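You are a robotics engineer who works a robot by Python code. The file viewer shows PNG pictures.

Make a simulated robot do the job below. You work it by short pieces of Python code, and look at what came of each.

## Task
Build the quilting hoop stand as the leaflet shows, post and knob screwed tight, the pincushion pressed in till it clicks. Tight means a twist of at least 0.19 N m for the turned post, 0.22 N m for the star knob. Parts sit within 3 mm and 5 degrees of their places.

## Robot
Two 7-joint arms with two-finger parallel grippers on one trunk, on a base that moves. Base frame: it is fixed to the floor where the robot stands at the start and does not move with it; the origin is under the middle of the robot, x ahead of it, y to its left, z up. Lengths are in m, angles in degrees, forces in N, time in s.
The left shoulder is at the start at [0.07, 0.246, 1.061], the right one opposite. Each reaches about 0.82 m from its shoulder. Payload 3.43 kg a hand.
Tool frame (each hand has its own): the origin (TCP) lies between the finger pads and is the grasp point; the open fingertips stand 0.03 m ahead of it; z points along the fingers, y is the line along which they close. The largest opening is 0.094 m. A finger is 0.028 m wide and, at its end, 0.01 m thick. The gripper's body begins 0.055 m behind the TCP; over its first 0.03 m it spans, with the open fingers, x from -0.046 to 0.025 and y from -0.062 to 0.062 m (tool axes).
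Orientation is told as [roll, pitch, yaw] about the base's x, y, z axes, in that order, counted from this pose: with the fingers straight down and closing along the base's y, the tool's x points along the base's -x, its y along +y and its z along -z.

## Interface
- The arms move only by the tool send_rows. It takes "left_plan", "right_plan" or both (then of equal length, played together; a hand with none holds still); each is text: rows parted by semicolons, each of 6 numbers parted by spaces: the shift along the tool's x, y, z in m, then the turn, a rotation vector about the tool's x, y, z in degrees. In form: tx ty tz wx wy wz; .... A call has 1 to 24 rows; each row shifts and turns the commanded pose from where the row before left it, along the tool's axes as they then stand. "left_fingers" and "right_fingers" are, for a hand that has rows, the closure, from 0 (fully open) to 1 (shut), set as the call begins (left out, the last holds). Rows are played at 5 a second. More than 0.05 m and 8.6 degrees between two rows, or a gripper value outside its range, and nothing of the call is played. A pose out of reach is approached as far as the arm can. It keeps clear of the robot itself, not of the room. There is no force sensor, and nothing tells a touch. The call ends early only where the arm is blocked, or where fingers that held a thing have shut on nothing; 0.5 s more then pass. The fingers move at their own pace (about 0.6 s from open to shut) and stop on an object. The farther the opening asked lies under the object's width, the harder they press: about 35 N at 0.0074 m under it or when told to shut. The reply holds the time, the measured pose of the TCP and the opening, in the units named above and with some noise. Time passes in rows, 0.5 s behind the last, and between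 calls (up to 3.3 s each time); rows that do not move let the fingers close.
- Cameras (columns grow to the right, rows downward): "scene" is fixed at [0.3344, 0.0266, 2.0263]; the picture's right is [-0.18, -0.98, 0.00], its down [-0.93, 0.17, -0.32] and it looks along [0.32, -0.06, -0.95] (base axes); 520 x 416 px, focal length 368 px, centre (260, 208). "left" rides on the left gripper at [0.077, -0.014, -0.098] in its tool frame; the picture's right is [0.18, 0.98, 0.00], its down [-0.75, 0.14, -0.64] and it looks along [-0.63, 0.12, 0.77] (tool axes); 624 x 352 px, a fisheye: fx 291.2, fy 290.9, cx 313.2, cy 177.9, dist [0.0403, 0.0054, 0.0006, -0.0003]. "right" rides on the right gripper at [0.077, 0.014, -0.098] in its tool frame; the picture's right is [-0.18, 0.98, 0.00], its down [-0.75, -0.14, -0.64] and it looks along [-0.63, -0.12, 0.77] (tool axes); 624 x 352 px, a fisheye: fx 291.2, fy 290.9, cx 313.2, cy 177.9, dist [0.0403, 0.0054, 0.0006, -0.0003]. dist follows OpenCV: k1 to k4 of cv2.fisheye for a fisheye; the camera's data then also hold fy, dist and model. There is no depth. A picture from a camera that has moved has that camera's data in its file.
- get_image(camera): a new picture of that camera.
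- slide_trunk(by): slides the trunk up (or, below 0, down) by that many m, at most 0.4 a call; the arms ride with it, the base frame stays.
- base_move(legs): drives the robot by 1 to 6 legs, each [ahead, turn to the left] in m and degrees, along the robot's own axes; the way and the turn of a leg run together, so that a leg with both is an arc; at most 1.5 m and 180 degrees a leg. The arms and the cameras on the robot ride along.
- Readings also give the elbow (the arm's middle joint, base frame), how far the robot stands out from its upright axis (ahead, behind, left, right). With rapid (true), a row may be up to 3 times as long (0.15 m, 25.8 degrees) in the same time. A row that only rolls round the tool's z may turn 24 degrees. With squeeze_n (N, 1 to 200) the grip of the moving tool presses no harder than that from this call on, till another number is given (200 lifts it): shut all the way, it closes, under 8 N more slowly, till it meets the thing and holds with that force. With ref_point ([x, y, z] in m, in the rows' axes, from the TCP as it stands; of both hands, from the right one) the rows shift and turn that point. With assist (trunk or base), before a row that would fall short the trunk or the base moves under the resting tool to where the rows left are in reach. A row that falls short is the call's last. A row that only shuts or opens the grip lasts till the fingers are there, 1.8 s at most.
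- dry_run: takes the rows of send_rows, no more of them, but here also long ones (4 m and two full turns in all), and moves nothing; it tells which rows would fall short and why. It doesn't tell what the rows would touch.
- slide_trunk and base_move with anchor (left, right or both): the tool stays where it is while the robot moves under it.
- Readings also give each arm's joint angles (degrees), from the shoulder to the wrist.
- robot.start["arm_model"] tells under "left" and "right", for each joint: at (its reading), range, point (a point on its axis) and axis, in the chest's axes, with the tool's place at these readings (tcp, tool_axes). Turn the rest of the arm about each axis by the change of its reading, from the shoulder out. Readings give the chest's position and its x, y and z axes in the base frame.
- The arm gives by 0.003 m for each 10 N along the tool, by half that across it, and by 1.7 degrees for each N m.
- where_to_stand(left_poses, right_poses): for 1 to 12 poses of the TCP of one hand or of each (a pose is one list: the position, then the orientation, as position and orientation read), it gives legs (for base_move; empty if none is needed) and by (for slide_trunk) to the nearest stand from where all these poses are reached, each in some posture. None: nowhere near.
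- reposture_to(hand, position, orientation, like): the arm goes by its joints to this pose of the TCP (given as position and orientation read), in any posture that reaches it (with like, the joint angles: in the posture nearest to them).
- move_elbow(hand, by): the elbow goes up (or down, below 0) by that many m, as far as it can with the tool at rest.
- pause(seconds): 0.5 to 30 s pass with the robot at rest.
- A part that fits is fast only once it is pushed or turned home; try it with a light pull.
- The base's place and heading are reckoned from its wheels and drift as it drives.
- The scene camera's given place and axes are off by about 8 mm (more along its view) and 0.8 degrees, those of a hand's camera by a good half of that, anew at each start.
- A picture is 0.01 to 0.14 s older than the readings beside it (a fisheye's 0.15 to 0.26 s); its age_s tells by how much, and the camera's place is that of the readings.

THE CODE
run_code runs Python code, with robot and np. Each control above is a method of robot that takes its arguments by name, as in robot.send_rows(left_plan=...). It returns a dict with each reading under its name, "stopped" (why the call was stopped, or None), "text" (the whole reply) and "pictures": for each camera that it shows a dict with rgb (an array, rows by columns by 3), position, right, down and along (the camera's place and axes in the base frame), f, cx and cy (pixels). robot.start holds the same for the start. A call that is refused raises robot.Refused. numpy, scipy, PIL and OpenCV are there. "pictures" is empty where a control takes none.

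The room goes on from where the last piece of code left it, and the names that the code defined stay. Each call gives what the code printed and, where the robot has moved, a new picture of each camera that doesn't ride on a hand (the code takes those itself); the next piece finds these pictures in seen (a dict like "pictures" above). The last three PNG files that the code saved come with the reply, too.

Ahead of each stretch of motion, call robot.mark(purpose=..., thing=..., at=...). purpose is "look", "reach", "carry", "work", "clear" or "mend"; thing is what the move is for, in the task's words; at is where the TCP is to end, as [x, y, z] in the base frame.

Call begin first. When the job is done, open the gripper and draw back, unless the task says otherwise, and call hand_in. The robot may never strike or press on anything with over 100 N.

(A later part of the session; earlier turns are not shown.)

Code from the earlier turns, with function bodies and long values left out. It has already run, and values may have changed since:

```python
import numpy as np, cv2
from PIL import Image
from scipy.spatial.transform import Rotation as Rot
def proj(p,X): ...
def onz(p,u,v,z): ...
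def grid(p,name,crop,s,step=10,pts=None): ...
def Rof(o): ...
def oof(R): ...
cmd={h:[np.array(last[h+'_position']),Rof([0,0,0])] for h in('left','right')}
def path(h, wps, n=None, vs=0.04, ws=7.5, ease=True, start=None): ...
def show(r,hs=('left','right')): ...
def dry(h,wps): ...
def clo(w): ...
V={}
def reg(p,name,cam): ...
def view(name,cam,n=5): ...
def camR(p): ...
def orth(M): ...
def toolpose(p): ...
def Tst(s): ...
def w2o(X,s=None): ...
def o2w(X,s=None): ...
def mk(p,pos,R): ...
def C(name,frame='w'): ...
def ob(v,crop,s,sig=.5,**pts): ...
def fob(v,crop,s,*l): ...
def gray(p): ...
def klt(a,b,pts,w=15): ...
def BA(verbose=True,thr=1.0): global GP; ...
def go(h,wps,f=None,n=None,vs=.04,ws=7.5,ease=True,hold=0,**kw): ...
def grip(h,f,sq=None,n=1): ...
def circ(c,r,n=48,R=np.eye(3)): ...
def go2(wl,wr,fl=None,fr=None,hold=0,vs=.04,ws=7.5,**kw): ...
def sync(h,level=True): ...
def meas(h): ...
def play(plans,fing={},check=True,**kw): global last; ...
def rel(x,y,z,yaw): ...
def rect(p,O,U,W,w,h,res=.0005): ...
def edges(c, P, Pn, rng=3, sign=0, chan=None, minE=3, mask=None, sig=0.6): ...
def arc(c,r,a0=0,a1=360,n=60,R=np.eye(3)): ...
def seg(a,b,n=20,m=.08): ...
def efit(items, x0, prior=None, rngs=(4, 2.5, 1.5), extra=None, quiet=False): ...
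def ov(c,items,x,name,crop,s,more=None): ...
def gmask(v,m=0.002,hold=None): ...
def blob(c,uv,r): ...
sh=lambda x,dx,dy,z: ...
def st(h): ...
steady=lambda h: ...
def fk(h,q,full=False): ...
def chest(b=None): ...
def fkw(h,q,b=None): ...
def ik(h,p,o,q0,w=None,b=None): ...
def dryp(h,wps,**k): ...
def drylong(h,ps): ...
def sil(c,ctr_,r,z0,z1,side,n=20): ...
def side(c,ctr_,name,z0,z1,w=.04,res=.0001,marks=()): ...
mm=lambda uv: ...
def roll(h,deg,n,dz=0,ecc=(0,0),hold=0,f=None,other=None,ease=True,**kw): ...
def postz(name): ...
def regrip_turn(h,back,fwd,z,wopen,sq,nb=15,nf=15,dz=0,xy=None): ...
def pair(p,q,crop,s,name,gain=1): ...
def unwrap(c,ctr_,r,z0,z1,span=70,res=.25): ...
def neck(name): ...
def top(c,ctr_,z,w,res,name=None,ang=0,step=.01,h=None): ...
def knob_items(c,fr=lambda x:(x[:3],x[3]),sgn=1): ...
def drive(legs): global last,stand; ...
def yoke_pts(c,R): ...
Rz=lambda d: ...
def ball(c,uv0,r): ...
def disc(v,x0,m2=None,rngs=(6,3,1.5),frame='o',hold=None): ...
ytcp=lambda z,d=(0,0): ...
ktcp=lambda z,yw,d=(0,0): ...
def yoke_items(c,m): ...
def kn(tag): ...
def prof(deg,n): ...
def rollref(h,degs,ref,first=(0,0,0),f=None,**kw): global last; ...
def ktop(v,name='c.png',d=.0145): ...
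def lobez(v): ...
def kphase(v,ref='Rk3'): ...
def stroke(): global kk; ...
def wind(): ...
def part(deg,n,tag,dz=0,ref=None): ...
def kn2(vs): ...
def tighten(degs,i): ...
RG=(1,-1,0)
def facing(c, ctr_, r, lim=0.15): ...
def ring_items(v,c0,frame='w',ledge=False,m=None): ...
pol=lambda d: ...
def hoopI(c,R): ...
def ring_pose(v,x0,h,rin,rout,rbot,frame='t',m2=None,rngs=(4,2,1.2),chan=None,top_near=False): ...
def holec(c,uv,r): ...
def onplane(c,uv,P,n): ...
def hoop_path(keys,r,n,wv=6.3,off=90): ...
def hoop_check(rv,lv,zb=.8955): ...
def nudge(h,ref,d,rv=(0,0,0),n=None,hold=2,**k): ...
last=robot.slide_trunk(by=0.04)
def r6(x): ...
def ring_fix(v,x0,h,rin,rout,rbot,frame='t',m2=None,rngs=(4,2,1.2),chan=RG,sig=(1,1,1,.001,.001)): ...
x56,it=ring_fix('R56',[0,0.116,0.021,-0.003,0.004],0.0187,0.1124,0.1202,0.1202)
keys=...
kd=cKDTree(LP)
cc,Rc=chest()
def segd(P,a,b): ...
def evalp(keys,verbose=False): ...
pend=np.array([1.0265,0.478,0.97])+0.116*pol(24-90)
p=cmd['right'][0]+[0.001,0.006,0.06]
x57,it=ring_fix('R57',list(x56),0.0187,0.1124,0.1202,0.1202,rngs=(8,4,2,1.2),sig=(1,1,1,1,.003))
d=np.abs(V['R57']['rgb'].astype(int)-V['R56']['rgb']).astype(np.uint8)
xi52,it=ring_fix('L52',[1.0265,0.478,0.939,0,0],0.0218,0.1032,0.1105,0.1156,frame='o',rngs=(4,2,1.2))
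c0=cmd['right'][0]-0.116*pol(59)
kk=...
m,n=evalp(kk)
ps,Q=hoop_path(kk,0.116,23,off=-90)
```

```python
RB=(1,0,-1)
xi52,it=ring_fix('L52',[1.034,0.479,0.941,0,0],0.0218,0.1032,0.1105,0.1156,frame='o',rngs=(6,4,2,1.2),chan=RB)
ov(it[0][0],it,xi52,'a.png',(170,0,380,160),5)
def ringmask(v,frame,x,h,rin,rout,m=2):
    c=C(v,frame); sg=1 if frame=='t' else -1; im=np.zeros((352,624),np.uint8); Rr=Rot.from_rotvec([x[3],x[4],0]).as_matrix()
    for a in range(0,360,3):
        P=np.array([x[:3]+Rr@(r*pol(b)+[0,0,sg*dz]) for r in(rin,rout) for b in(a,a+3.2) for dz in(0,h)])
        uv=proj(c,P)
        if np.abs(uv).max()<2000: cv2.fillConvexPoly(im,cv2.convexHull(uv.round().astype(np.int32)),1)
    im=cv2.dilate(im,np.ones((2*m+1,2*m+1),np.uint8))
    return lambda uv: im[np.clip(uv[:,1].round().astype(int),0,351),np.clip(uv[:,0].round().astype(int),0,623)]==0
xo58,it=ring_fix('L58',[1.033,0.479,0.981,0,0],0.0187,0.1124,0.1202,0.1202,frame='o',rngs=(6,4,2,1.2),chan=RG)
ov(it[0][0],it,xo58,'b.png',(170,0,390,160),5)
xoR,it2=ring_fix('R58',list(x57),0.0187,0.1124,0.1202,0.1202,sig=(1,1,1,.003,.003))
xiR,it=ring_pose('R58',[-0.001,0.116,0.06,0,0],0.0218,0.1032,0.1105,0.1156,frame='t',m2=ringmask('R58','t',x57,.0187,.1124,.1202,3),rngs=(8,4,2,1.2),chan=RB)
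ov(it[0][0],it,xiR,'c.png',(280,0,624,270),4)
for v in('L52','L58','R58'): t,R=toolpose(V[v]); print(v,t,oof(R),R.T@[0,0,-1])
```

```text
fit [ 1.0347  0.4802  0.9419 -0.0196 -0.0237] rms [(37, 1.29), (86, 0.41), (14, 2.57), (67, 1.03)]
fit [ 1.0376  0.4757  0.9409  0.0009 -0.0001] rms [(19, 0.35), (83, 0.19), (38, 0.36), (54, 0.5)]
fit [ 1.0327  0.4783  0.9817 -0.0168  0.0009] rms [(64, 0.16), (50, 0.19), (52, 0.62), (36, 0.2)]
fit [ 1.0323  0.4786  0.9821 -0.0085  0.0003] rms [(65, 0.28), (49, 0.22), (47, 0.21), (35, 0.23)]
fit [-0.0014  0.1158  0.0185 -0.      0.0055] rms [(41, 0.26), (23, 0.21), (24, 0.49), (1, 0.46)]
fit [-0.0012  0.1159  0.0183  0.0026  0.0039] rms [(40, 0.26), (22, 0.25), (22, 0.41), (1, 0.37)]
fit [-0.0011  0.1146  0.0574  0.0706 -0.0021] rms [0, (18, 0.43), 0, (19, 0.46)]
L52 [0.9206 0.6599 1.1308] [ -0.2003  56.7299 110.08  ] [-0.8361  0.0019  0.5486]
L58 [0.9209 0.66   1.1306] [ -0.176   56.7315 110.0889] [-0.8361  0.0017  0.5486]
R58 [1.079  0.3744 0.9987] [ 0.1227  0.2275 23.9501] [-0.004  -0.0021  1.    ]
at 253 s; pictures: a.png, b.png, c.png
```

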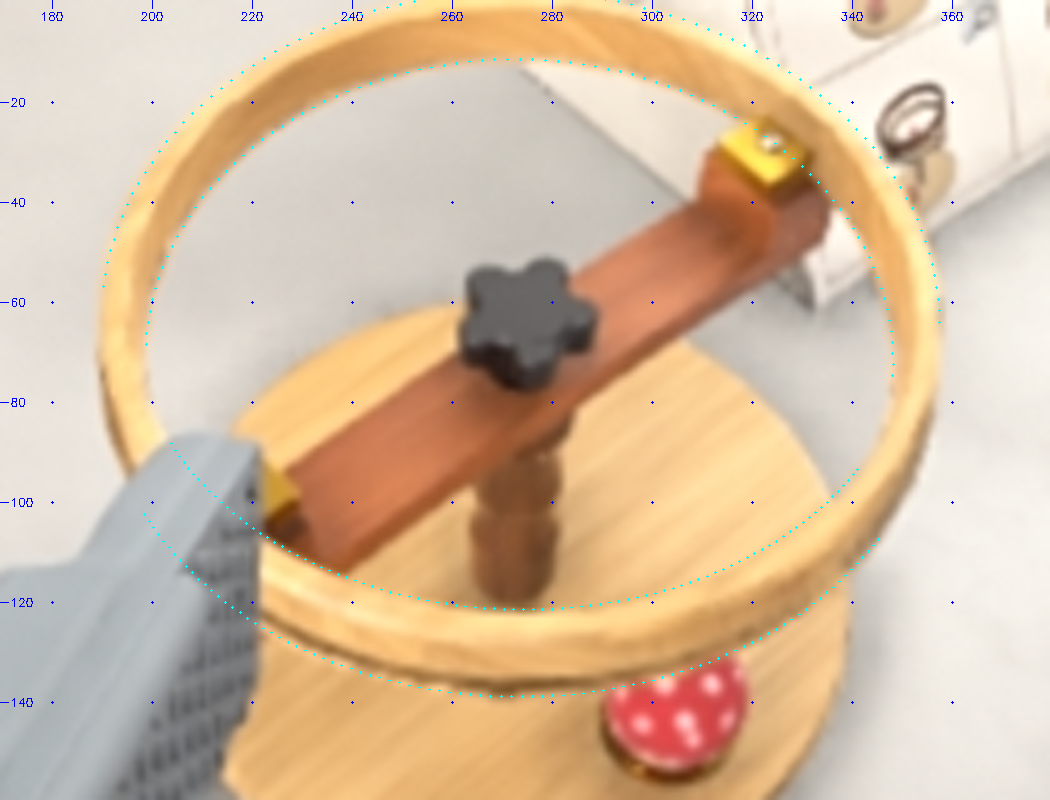

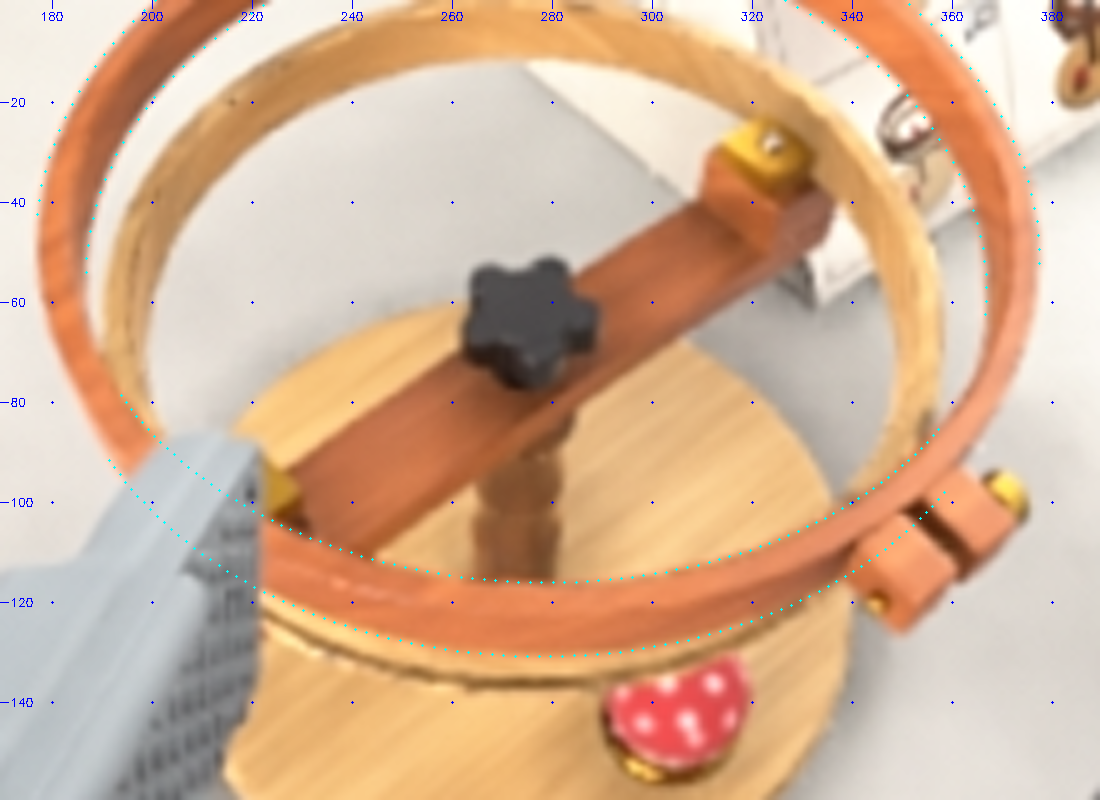

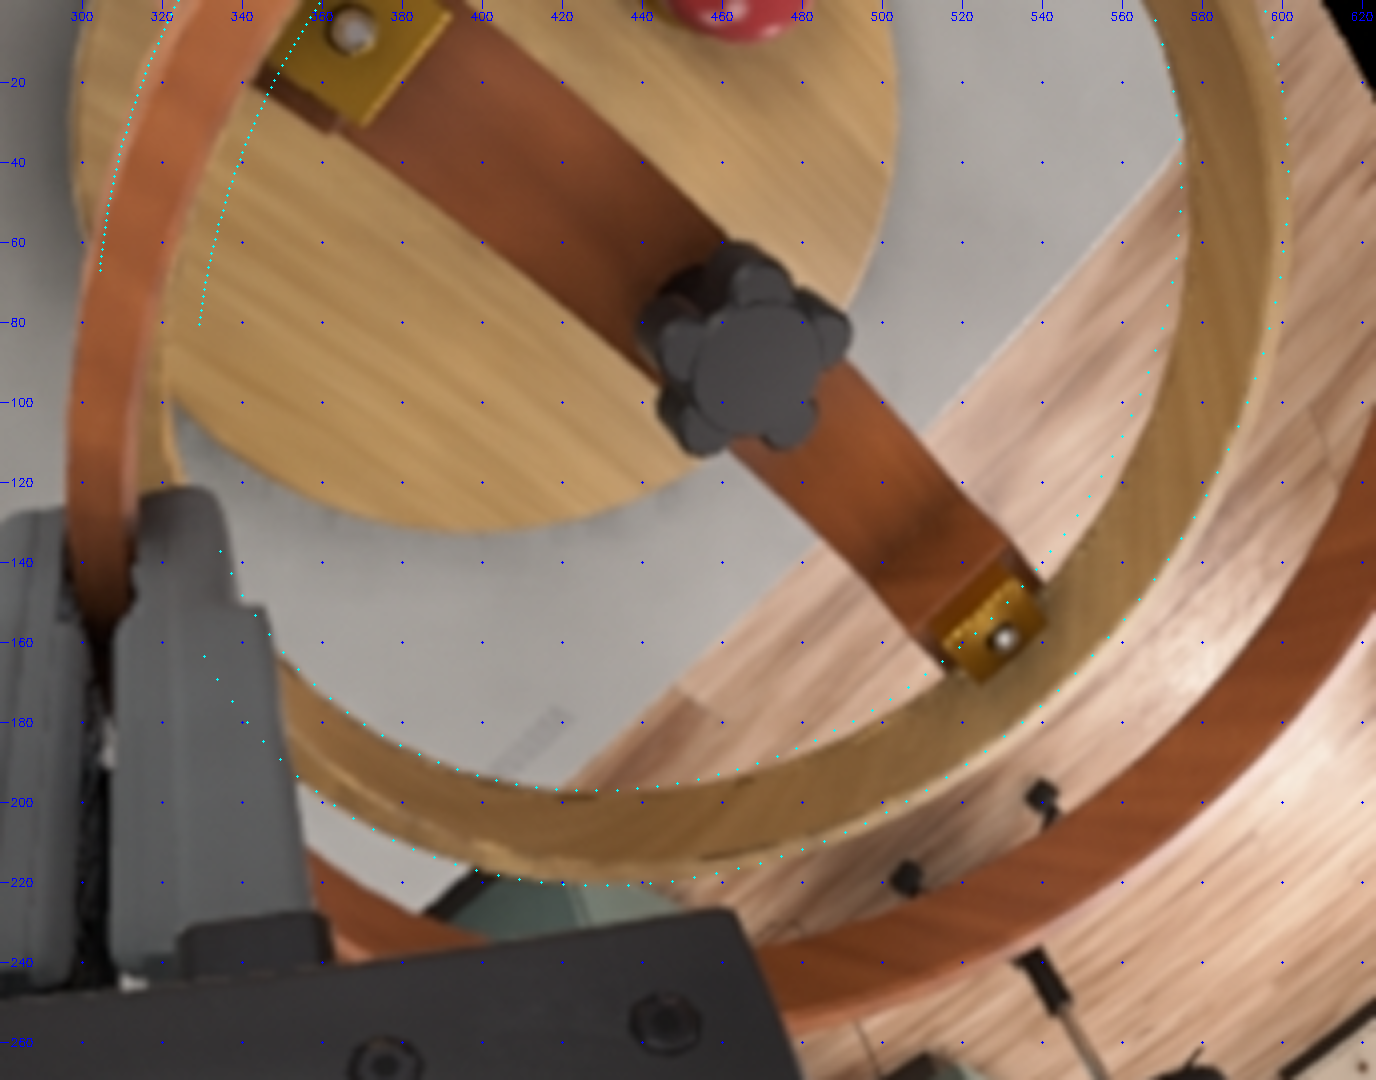

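```python
m2=ringmask('R58','t',x57,.0187,.1124,.1202,2)
for ch in (None,(0,0,1),(0,1,-1)):
    xiR,it=ring_fix('R58',[-0.004,0.111,0.059,0.0021,-0.004],0.0218,0.1032,0.1100,0.1156,frame='t',m2=m2,rngs=(5,3,1.5,1.2),chan=ch,sig=(1,1,1,.002,.002))
    if ch==(0,0,1): xk=xiR; ov(it[0][0],it,xiR,'c.png',(280,0,624,270),4)
cl=C('L58','o'); cl2=C('L52','o')
f=lambda x,y:(170+(x+.5)/5-.5,(y+.5)/5-.5)
for nm,xy in (('gap in',(917,503)),('gap out',(968,553))):
    X=np.array(onz(cl,*f(*xy),xo58[2]-0.001)).ravel()-xo58[:3]; print(nm,np.hypot(*X[:2]),np.degrees(np.arctan2(X[1],X[0])))
ct=C('R58','t'); t,R=toolpose(V['R58']); cr=C('R58','o')
for z in (0.925,0.93):
    A=np.array(onz(cr,280+353/4-.4,33/4-.4,z)).ravel(); B=np.array(onz(cr,280+1004/4-.4,638/4-.4,z)).ravel(); print(z,np.linalg.norm(B-A),np.degrees(np.arctan2(*(B-A)[1::-1])),R.T@((A+B)/2-t))
    X=np.array(onz(cl2,*f(769,145),z+.002)).ravel()-xi52[:3]; print('pin L',np.hypot(*X[:2]),np.degrees(np.arctan2(X[1],X[0]))+180)
for z in (0.785,0.795):
    X=np.array(onz(cl2,*f(675,710),z)).ravel()-xi52[:3]; print('cushion',np.hypot(*X[:2]),np.degrees(np.arctan2(X[1],X[0])))
```

```text
fit [-0.0039  0.1106  0.0593 -0.003  -0.0095] rms [0, (63, 0.51), 0, (25, 0.27)]
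fit [-0.0046  0.1112  0.0592  0.0009 -0.0045] rms [(3, 0.27), (59, 0.25), 0, (43, 0.34)]
fit [-0.0038  0.1105  0.0593 -0.0043 -0.0103] rms [0, (62, 0.46), 0, (20, 0.89)]
fit [-0.0049  0.1116  0.0594  0.0018 -0.0041] rms [0, (59, 0.22), 0, (37, 0.31)]
fit [-0.0026  0.112   0.0583  0.0208 -0.0104] rms [0, (20, 0.31), 0, (8, 0.43)]
fit [-0.0035  0.1105  0.0587  0.0022 -0.004 ] rms [0, (21, 0.37), 0, (8, 0.51)]
gap in 0.12078852380353888 160.22543984262356
gap out 0.13630650055370633 160.132563607604
0.925 0.18994046802525522 70.49873849223307 [-0.0061  0.1129  0.0739]
pin L 0.09428208058338076 70.02779310956586
0.93 0.1844712556291378 70.49873849223306 [-0.0035  0.1102  0.0689]
pin L 0.09009845769402021 68.12302500648163
cushion 0.08328480586839113 160.47610635669156
cushion 0.08564465897816244 157.93052249288246
at 253 s; pictures: c.png
```

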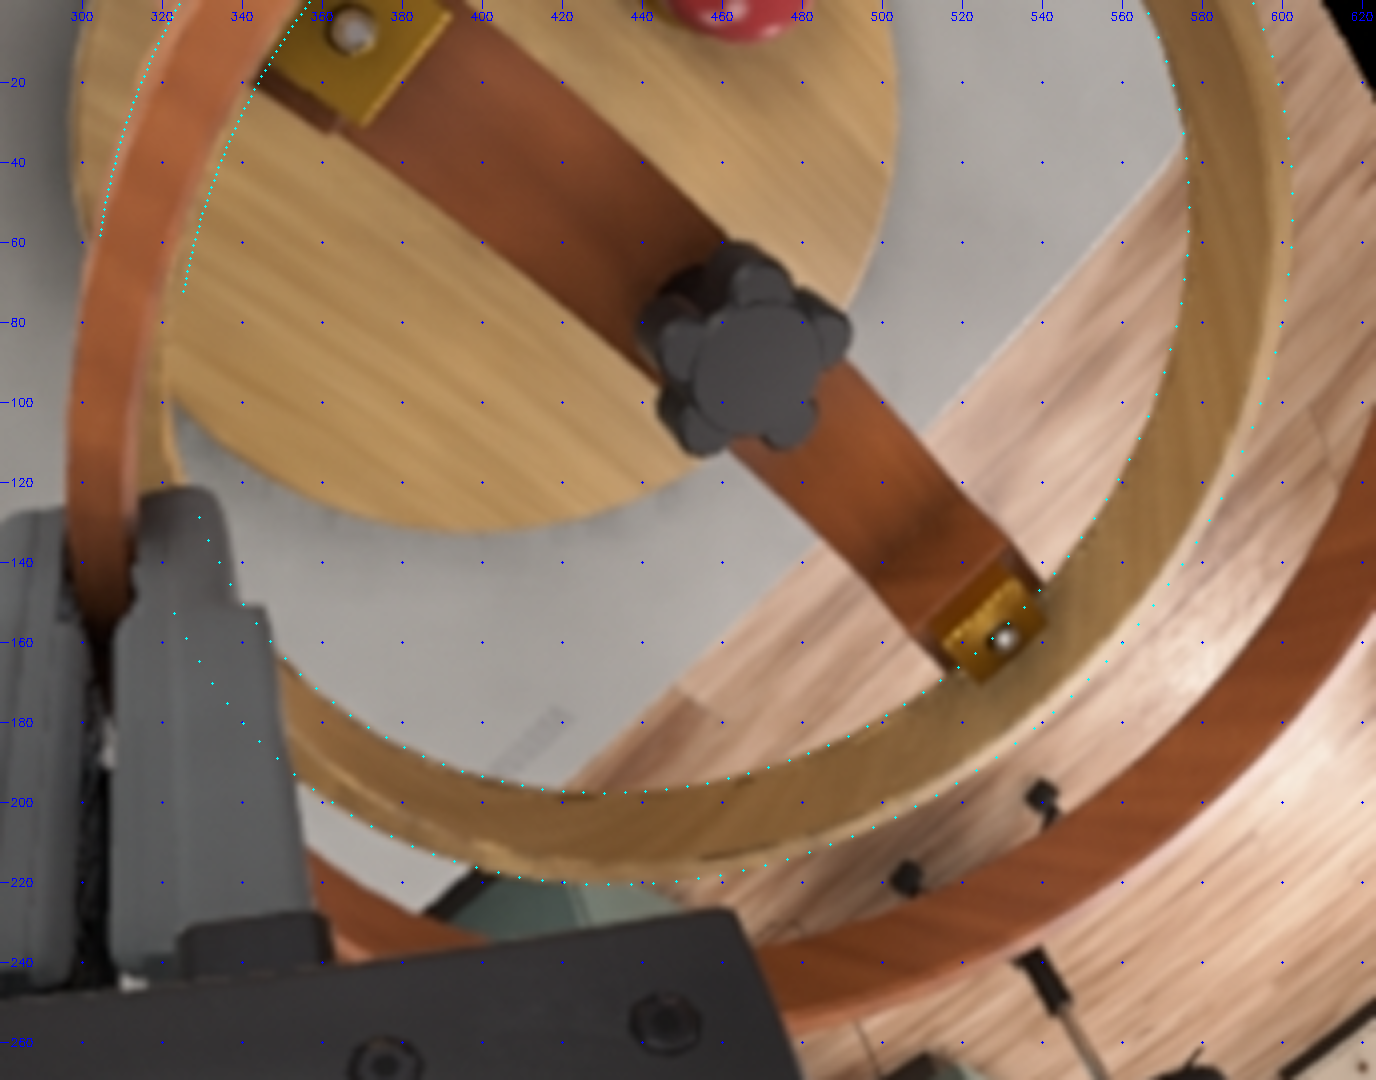

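```python
refH=np.array([-0.0014,0.1159,0.037])
nudge('right',refH,(0.005,-0.00285,-0.018),(0,0,0.3),n=3,hold=2)
view('R59','right'); view('L59','left')
xo59,it=ring_fix('L59',[1.0374,0.4757,0.964,0,0],0.0187,0.1124,0.1202,0.1202,frame='o',rngs=(3,2,1.2),chan=RG)
ov(it[0][0],it,xo59,'a.png',(170,0,390,160),5)
xi59,it=ring_fix('L59',list(xi52),0.0218,0.1032,0.1105,0.1156,frame='o',m2=ringmask('L59','o',xo59,.0187,.1124,.1202,2),rngs=(2,1.2),chan=RB,sig=(.001,.001,.0003,.001,.001))
xiR,it=ring_fix('R59',[-0.0014,0.1159,0.041,0.0021,-0.004],0.0218,0.1032,0.1100,0.1156,frame='t',m2=m2,rngs=(4,3,1.5,1.2),chan=(0,0,1),sig=(1,1,1,.002,.002))
ov(it[0][0],it,xiR,'b.png',(280,0,624,270),4)
```

```text
["right joints allow a turn about the tool's z of: [130.0, -280.0]"]
t 254.3 stopped None base [0.571, 0.3304, 1.5] chest z 1.1016
  right [1.0867, 0.3705, 0.9809] [0.0, 0.2, 23.7] 0.0077 [92.8, 8.6, 98.0, 75.1, -46.8, -122.7, 86.8] | cmd [1.0841 0.3697 0.982 ] [ 0.   0.  24.3]
  meas [1.0846 0.3721 0.9809] [ 0.1888  0.1382 23.9578] lag mm [ 0.5  2.4 -1.1]
fit [ 1.04    0.4769  0.9642 -0.0114 -0.0036] rms [(66, 0.4), (60, 0.32), (44, 0.3), (42, 0.35)]
fit [ 1.0393  0.4777  0.9652 -0.0005 -0.0001] rms [(58, 0.34), (59, 0.38), (48, 0.23), (42, 0.46)]
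fit [ 1.037   0.4747  0.9404  0.0054 -0.006 ] rms [0, (87, 0.62), (24, 0.88), (29, 0.51)]
fit [ 1.0373  0.4753  0.9407  0.0011 -0.    ] rms [0, (83, 0.25), (46, 0.29), (30, 0.54)]
fit [0.0013 0.1158 0.0414 0.0006 0.0008] rms [(9, 0.09), (47, 0.34), 0, (28, 0.26)]
fit [ 0.0026  0.1149  0.041  -0.0018 -0.004 ] rms [(40, 0.22), (61, 0.21), 0, (27, 0.18)]
at 254 s; pictures: scene, a.png, b.png
```

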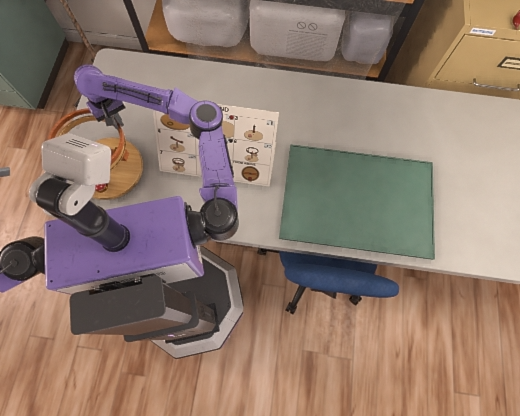

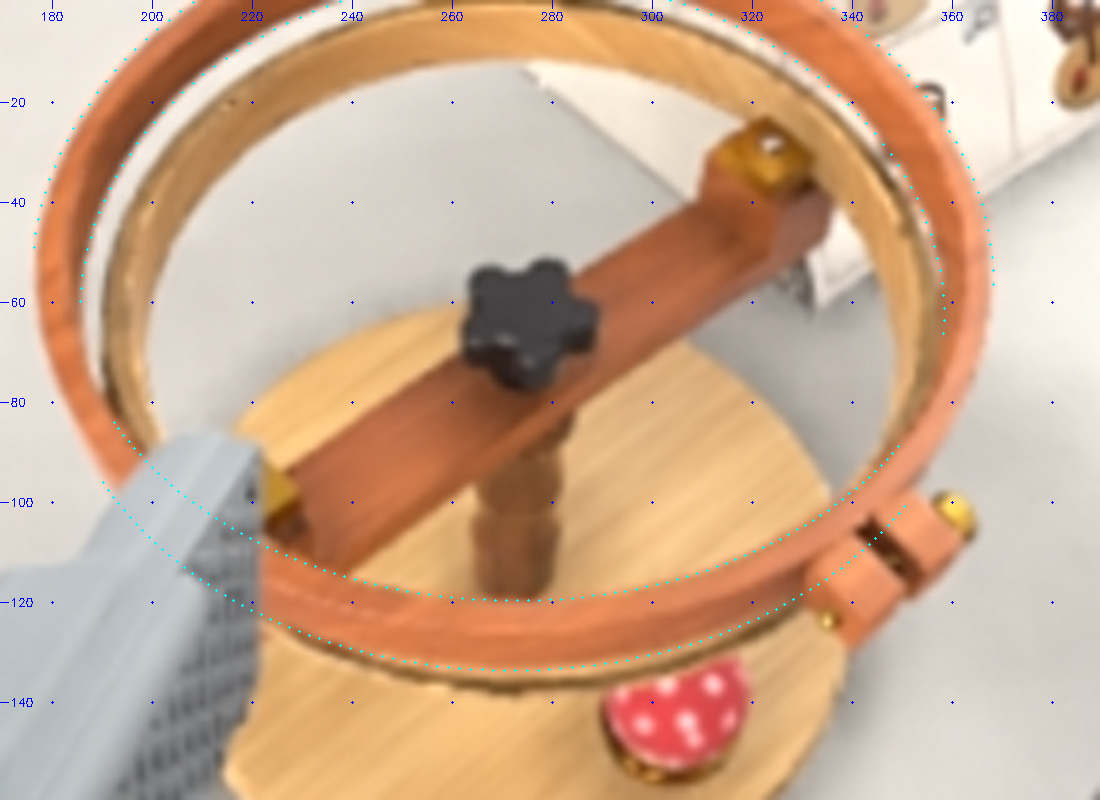

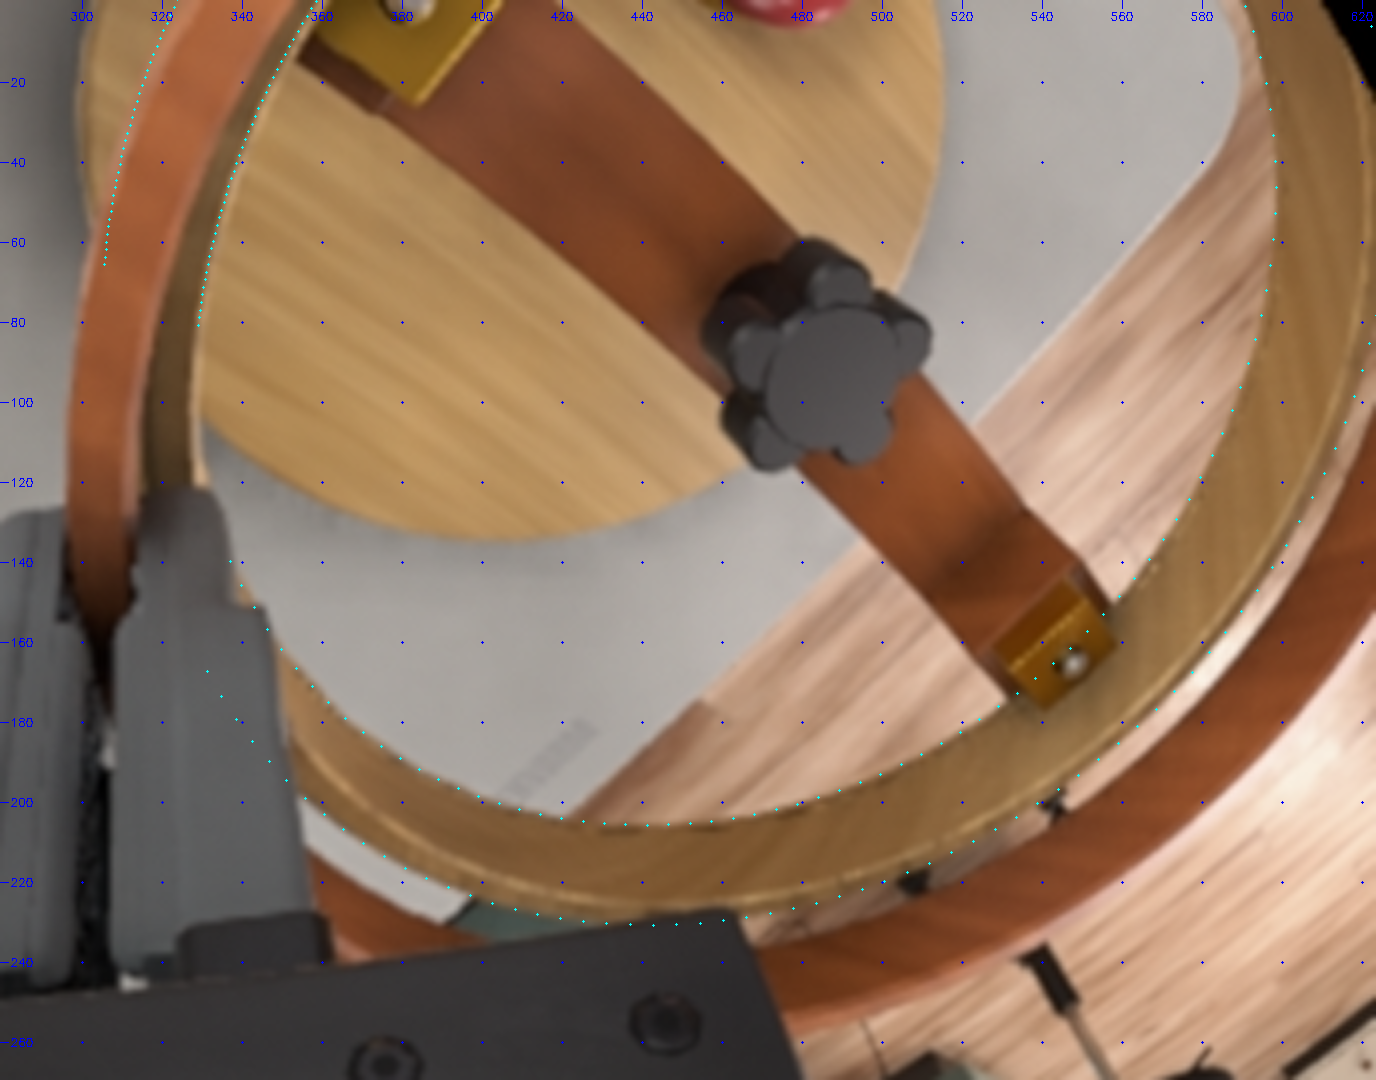

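```python
def check(k,zo,zi):
    view('R'+k,'right'); view('L'+k,'left')
    import io,contextlib
    with contextlib.redirect_stdout(io.StringIO()):
        xo_,it=ring_fix('L'+k,[1.0374,0.4755,zo,-0.005,0],0.0187,0.1124,0.1202,0.1202,frame='o',rngs=(3,2,1.2),chan=RG,sig=(1,1,1,.003,.003))
        ov(it[0][0],it,xo_,'a.png',(170,0,390,160),5)
        xi_,it=ring_fix('L'+k,list(xi59),0.0218,0.1032,0.1105,0.1156,frame='o',m2=ringmask('L'+k,'o',xo_,.0187,.1124,.1202,2),rngs=(2,1.2),chan=RB,sig=(.001,.001,.0003,.001,.001))
        xr_,it=ring_fix('R'+k,[-0.0014,0.1159,zi,0.001,-0.003],0.0218,0.1032,0.1100,0.1156,frame='t',m2=m2,rngs=(4,3,1.5,1.2),chan=(0,0,1),sig=(1,1,1,.001,.001))
        ov(it[0][0],it,xr_,'b.png',(280,0,624,270),4)
    print('L outer',xo_,'inner',xi_,'need',((xi_-xo_)[:3]*1e3).round(1))
    print('R inner',xr_,'need',(cmd['right'][1]@(xr_[:3]-[-0.0014,0.1159,0.0183])*1e3).round(1))
    return xo_,xi_,xr_
nudge('right',refH,(-0.0025,-0.0019,-0.002),n=2,hold=1)
r60=check('60',0.963,0.039)
```

```text
["right joints allow a turn about the tool's z of: [130.0, -280.0]"]
t 255.1 stopped None base [0.571, 0.3304, 1.5] chest z 1.1016
  right [1.084, 0.3695, 0.9802] [0.0, 0.1, 23.8] 0.0077 [92.8, 9.2, 97.8, 76.4, -46.9, -122.3, 87.2] | cmd [1.0816 0.3678 0.98  ] [ 0.   0.  24.3]
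  meas [1.0839 0.3707 0.9805] [ 0.065   0.0657 24.0327] lag mm [2.2 2.9 0.5]
L outer [ 1.0379  0.4762  0.964  -0.007   0.0001] inner [ 1.0375  0.4753  0.9407  0.0012 -0.0001] need [ -0.4  -0.9 -23.3]
R inner [ 0.0005  0.115   0.0403  0.0006 -0.0031] need [ -1.4  -1.6 -22. ]
at 255 s; pictures: scene, a.png, b.png
```

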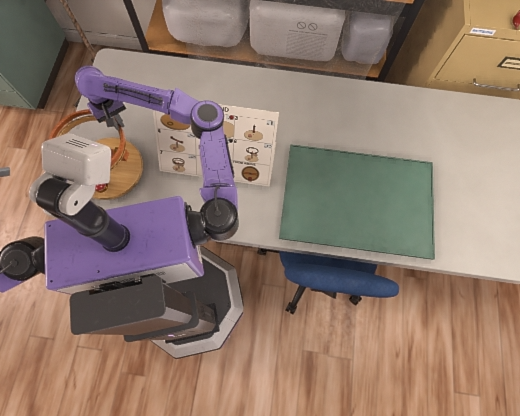

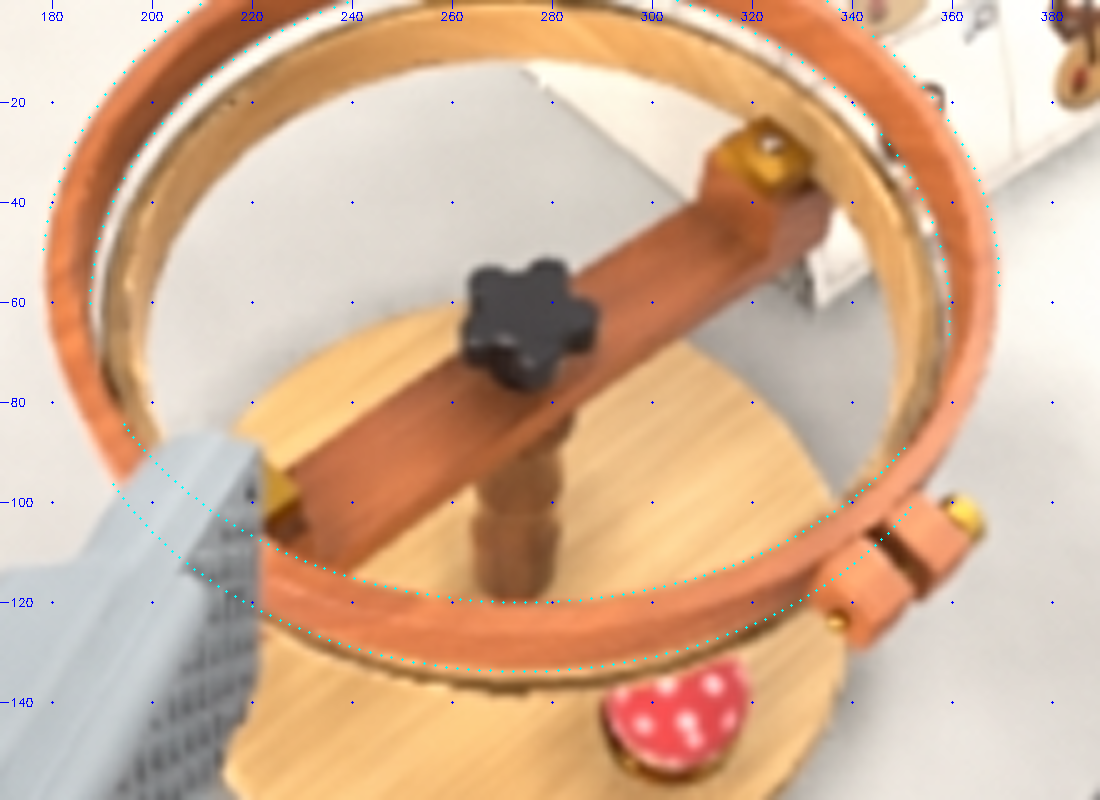

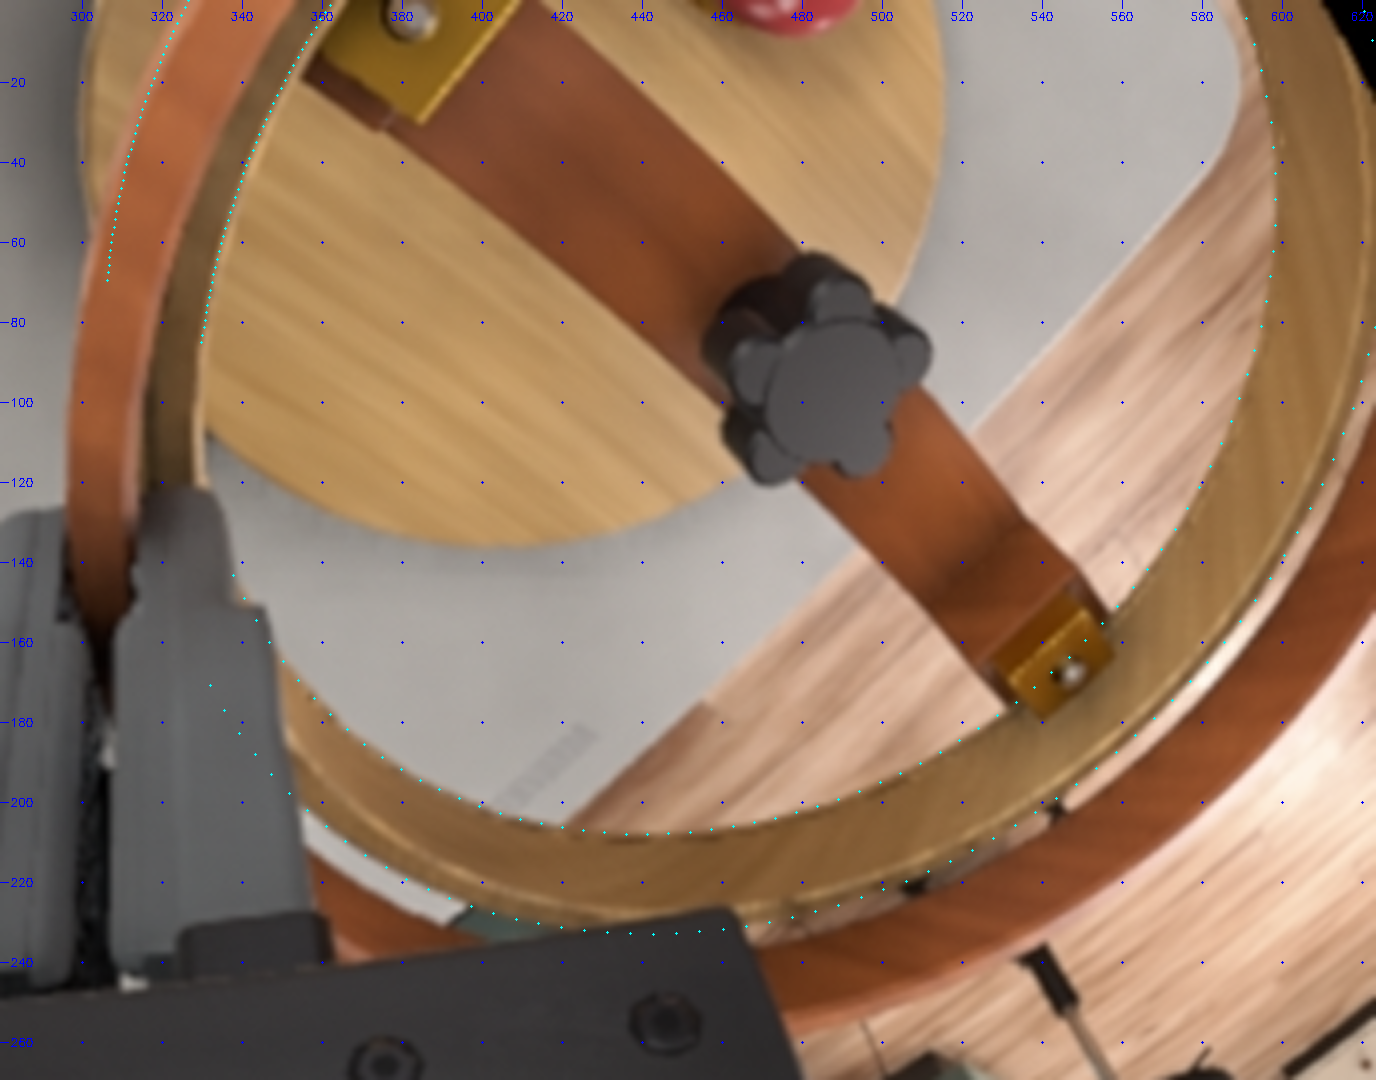

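```python
p,R=cmd['right']
ps=[(p+np.array([-0.0008,-0.0012,dz]),R) for dz in(-0.001,-0.003,-0.005,-0.007,-0.008,-0.008)]
play({'right':ps}); st('right')
r61=check('61',0.956,0.032)
```

```text
["right joints allow a turn about the tool's z of: [130.0, -280.0]"]
t 256.5 stopped None base [0.5711, 0.3304, 1.5] chest z 1.1018
  right [1.0823, 0.3676, 0.9734] [0.5, -0.3, 24.1] 0.0077 [90.9, 10.2, 99.0, 78.0, -48.7, -122.1, 87.3] | cmd [1.0808 0.3666 0.972 ] [ 0.   0.  24.3]
  meas [1.0823 0.3678 0.9728] [ 0.4448 -0.2174 24.1322] lag mm [1.5 1.2 0.8]
L outer [ 1.036   0.4724  0.9576 -0.0044 -0.0047] inner [ 1.037   0.475   0.9407  0.0014 -0.    ] need [  1.    2.6 -16.8]
R inner [-0.0029  0.1164  0.0349  0.001   0.0003] need [  1.2   1.1 -16.6]
at 257 s; pictures: scene, a.png, b.png
```

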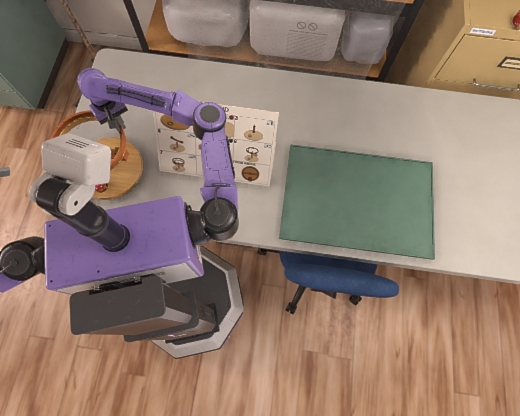

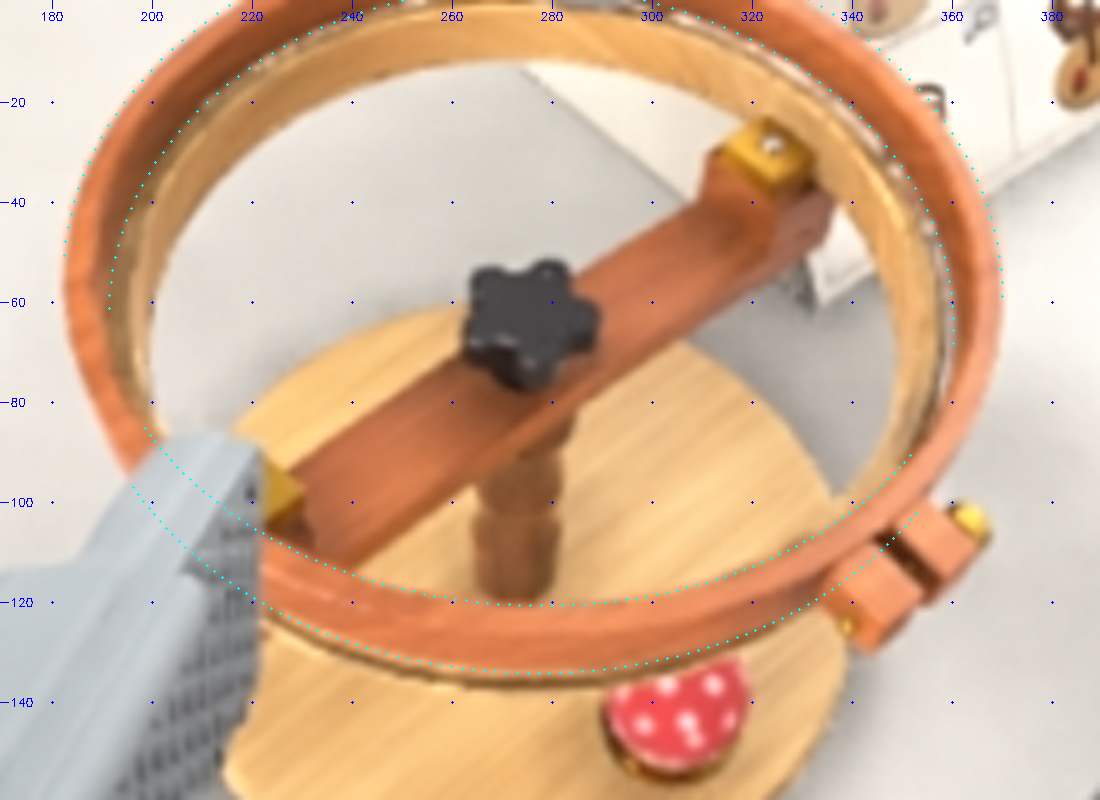

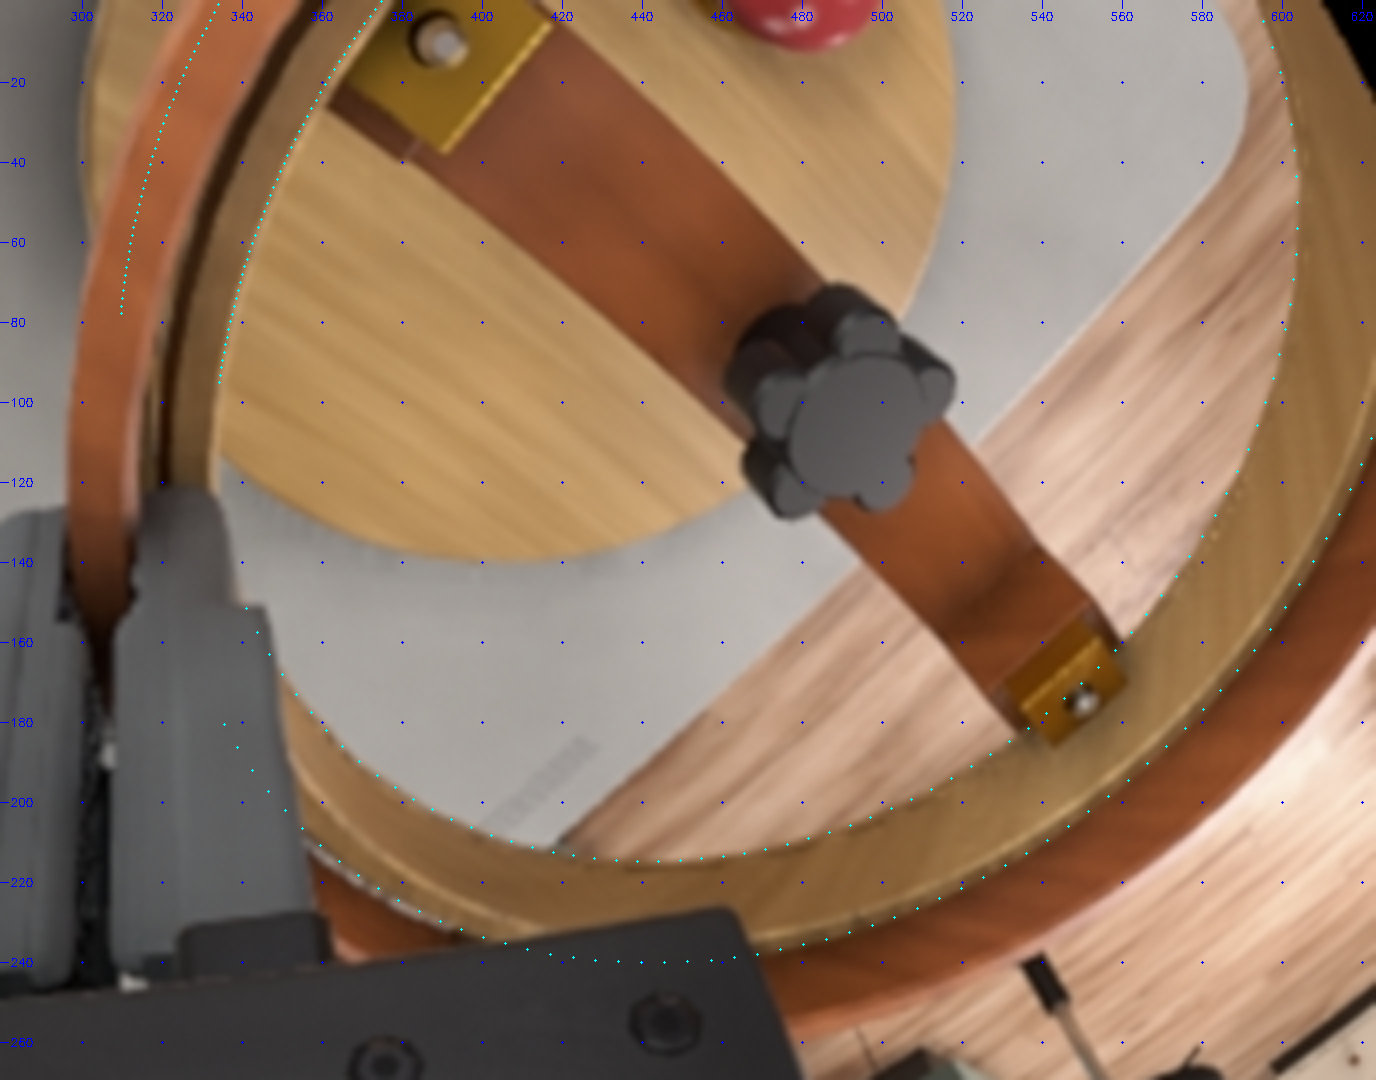

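```python
p,R=cmd['right']
ps=[(p+np.array(d),R) for d in((0.0009,0.0015,0.0),(0.0009,0.0015,-0.0005),(0.0009,0.0015,-0.001),(0.0009,0.0015,-0.001))]
play({'right':ps}); st('right')
r62=check('62',0.955,0.032)
```

```text
["right joints allow a turn about the tool's z of: [130.0, -280.0]"]
t 257.4 stopped None base [0.571, 0.3304, 1.5] chest z 1.1018
  right [1.0832, 0.3684, 0.9717] [0.4, 0.0, 24.3] 0.0077 [91.0, 9.6, 98.7, 77.0, -48.5, -122.3, 86.9] | cmd [1.0817 0.3681 0.971 ] [ 0.   0.  24.3]
  meas [1.0828 0.3688 0.9724] [ 0.3726 -0.0167 24.4444] lag mm [1.  0.7 1.4]
L outer [ 1.0365  0.4732  0.9568 -0.0051 -0.0006] inner [1.0372 0.4746 0.9408 0.0013 0.    ] need [  0.6   1.4 -16. ]
R inner [-0.0017  0.1158  0.0331  0.0008 -0.0022] need [  0.3   0.  -14.8]
at 257 s; pictures: scene, a.png, b.png
```

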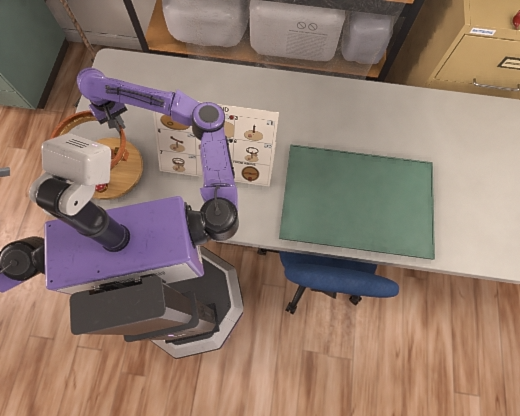

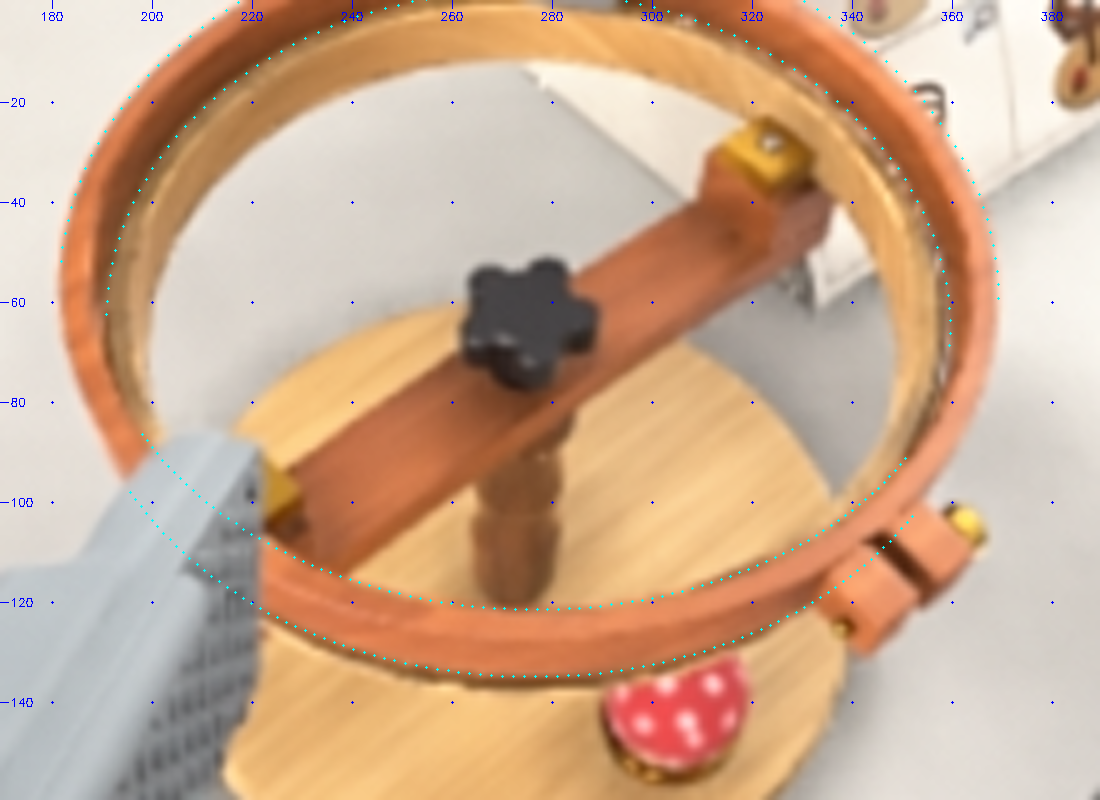

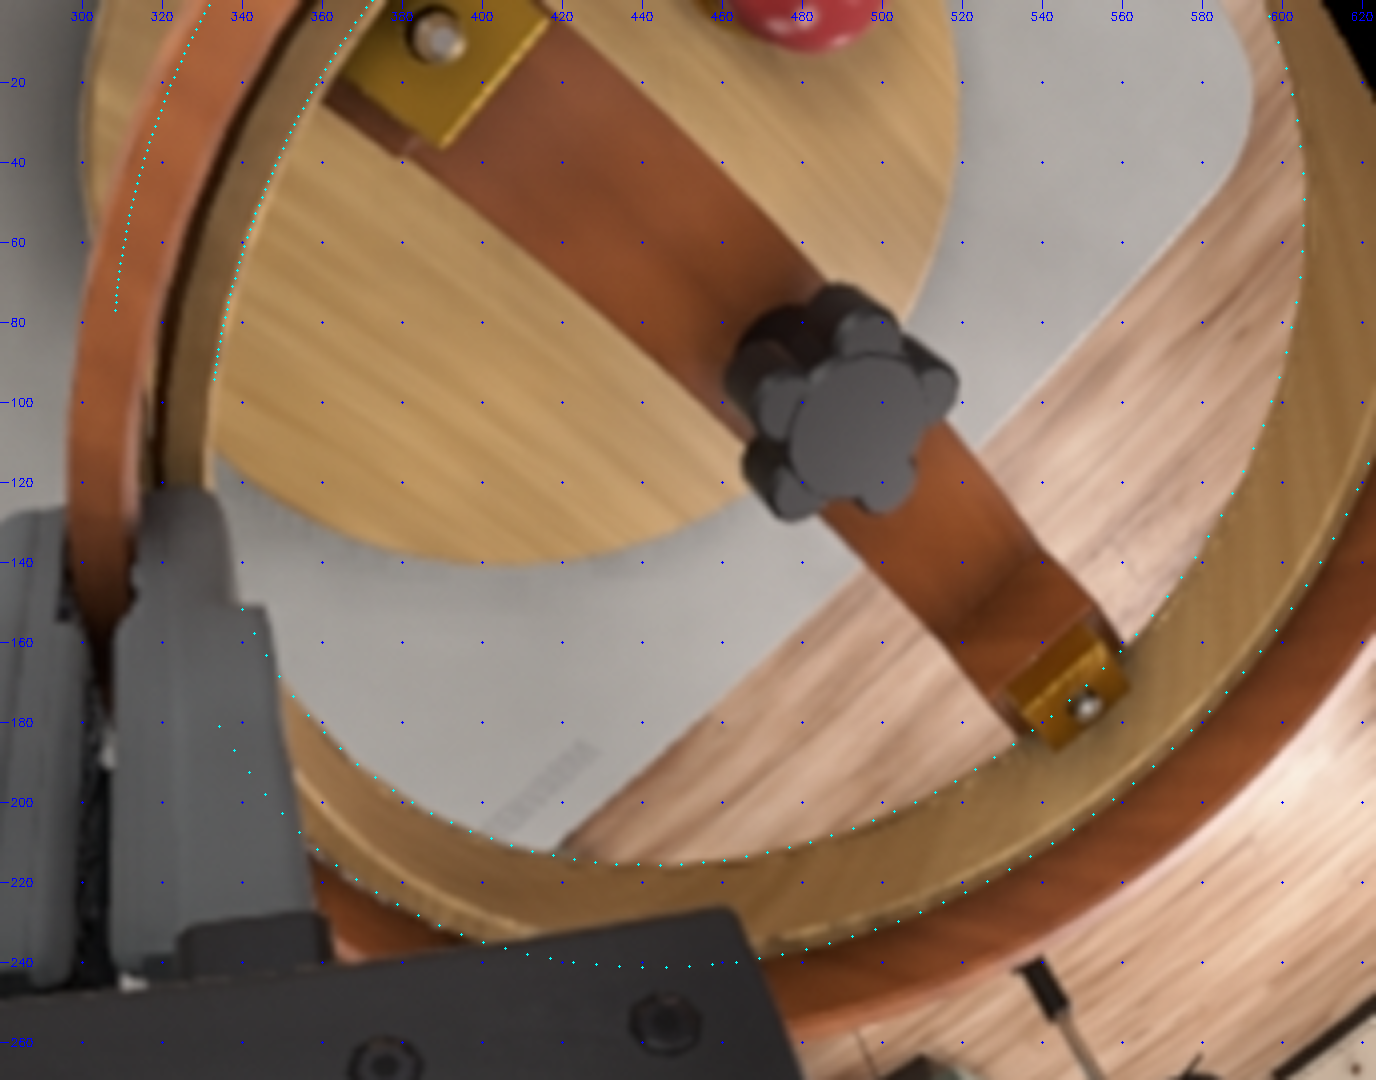

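```python
p,R=cmd['right']
ps=[(p+np.array(d),R) for d in((0.0002,0.0007,-0.0007),(0.0002,0.0007,-0.0022),(0.0002,0.0007,-0.0022))]
play({'right':ps}); st('right')
r63=check('63',0.954,0.031)
```

```text
["right joints allow a turn about the tool's z of: [130.0, -280.0]"]
t 258.2 stopped None base [0.571, 0.3304, 1.5] chest z 1.1018
  right [1.0847, 0.3696, 0.9693] [0.1, -0.1, 24.2] 0.0077 [90.9, 9.4, 98.5, 76.9, -48.8, -122.2, 86.8] | cmd [1.0819 0.3688 0.9688] [ 0.   0.  24.3]
  meas [1.084  0.3703 0.9697] [ 0.0861  0.0347 24.337 ] lag mm [2.1 1.5 0.9]
L outer [ 1.0371  0.4732  0.9546 -0.0101 -0.0123] inner [1.0351 0.4762 0.9409 0.0011 0.0001] need [ -2.    3.  -13.8]
R inner [ 0.0026  0.117   0.0293  0.0007 -0.0025] need [ -4.1  -0.7 -11. ]
at 258 s; pictures: scene, a.png, b.png
```

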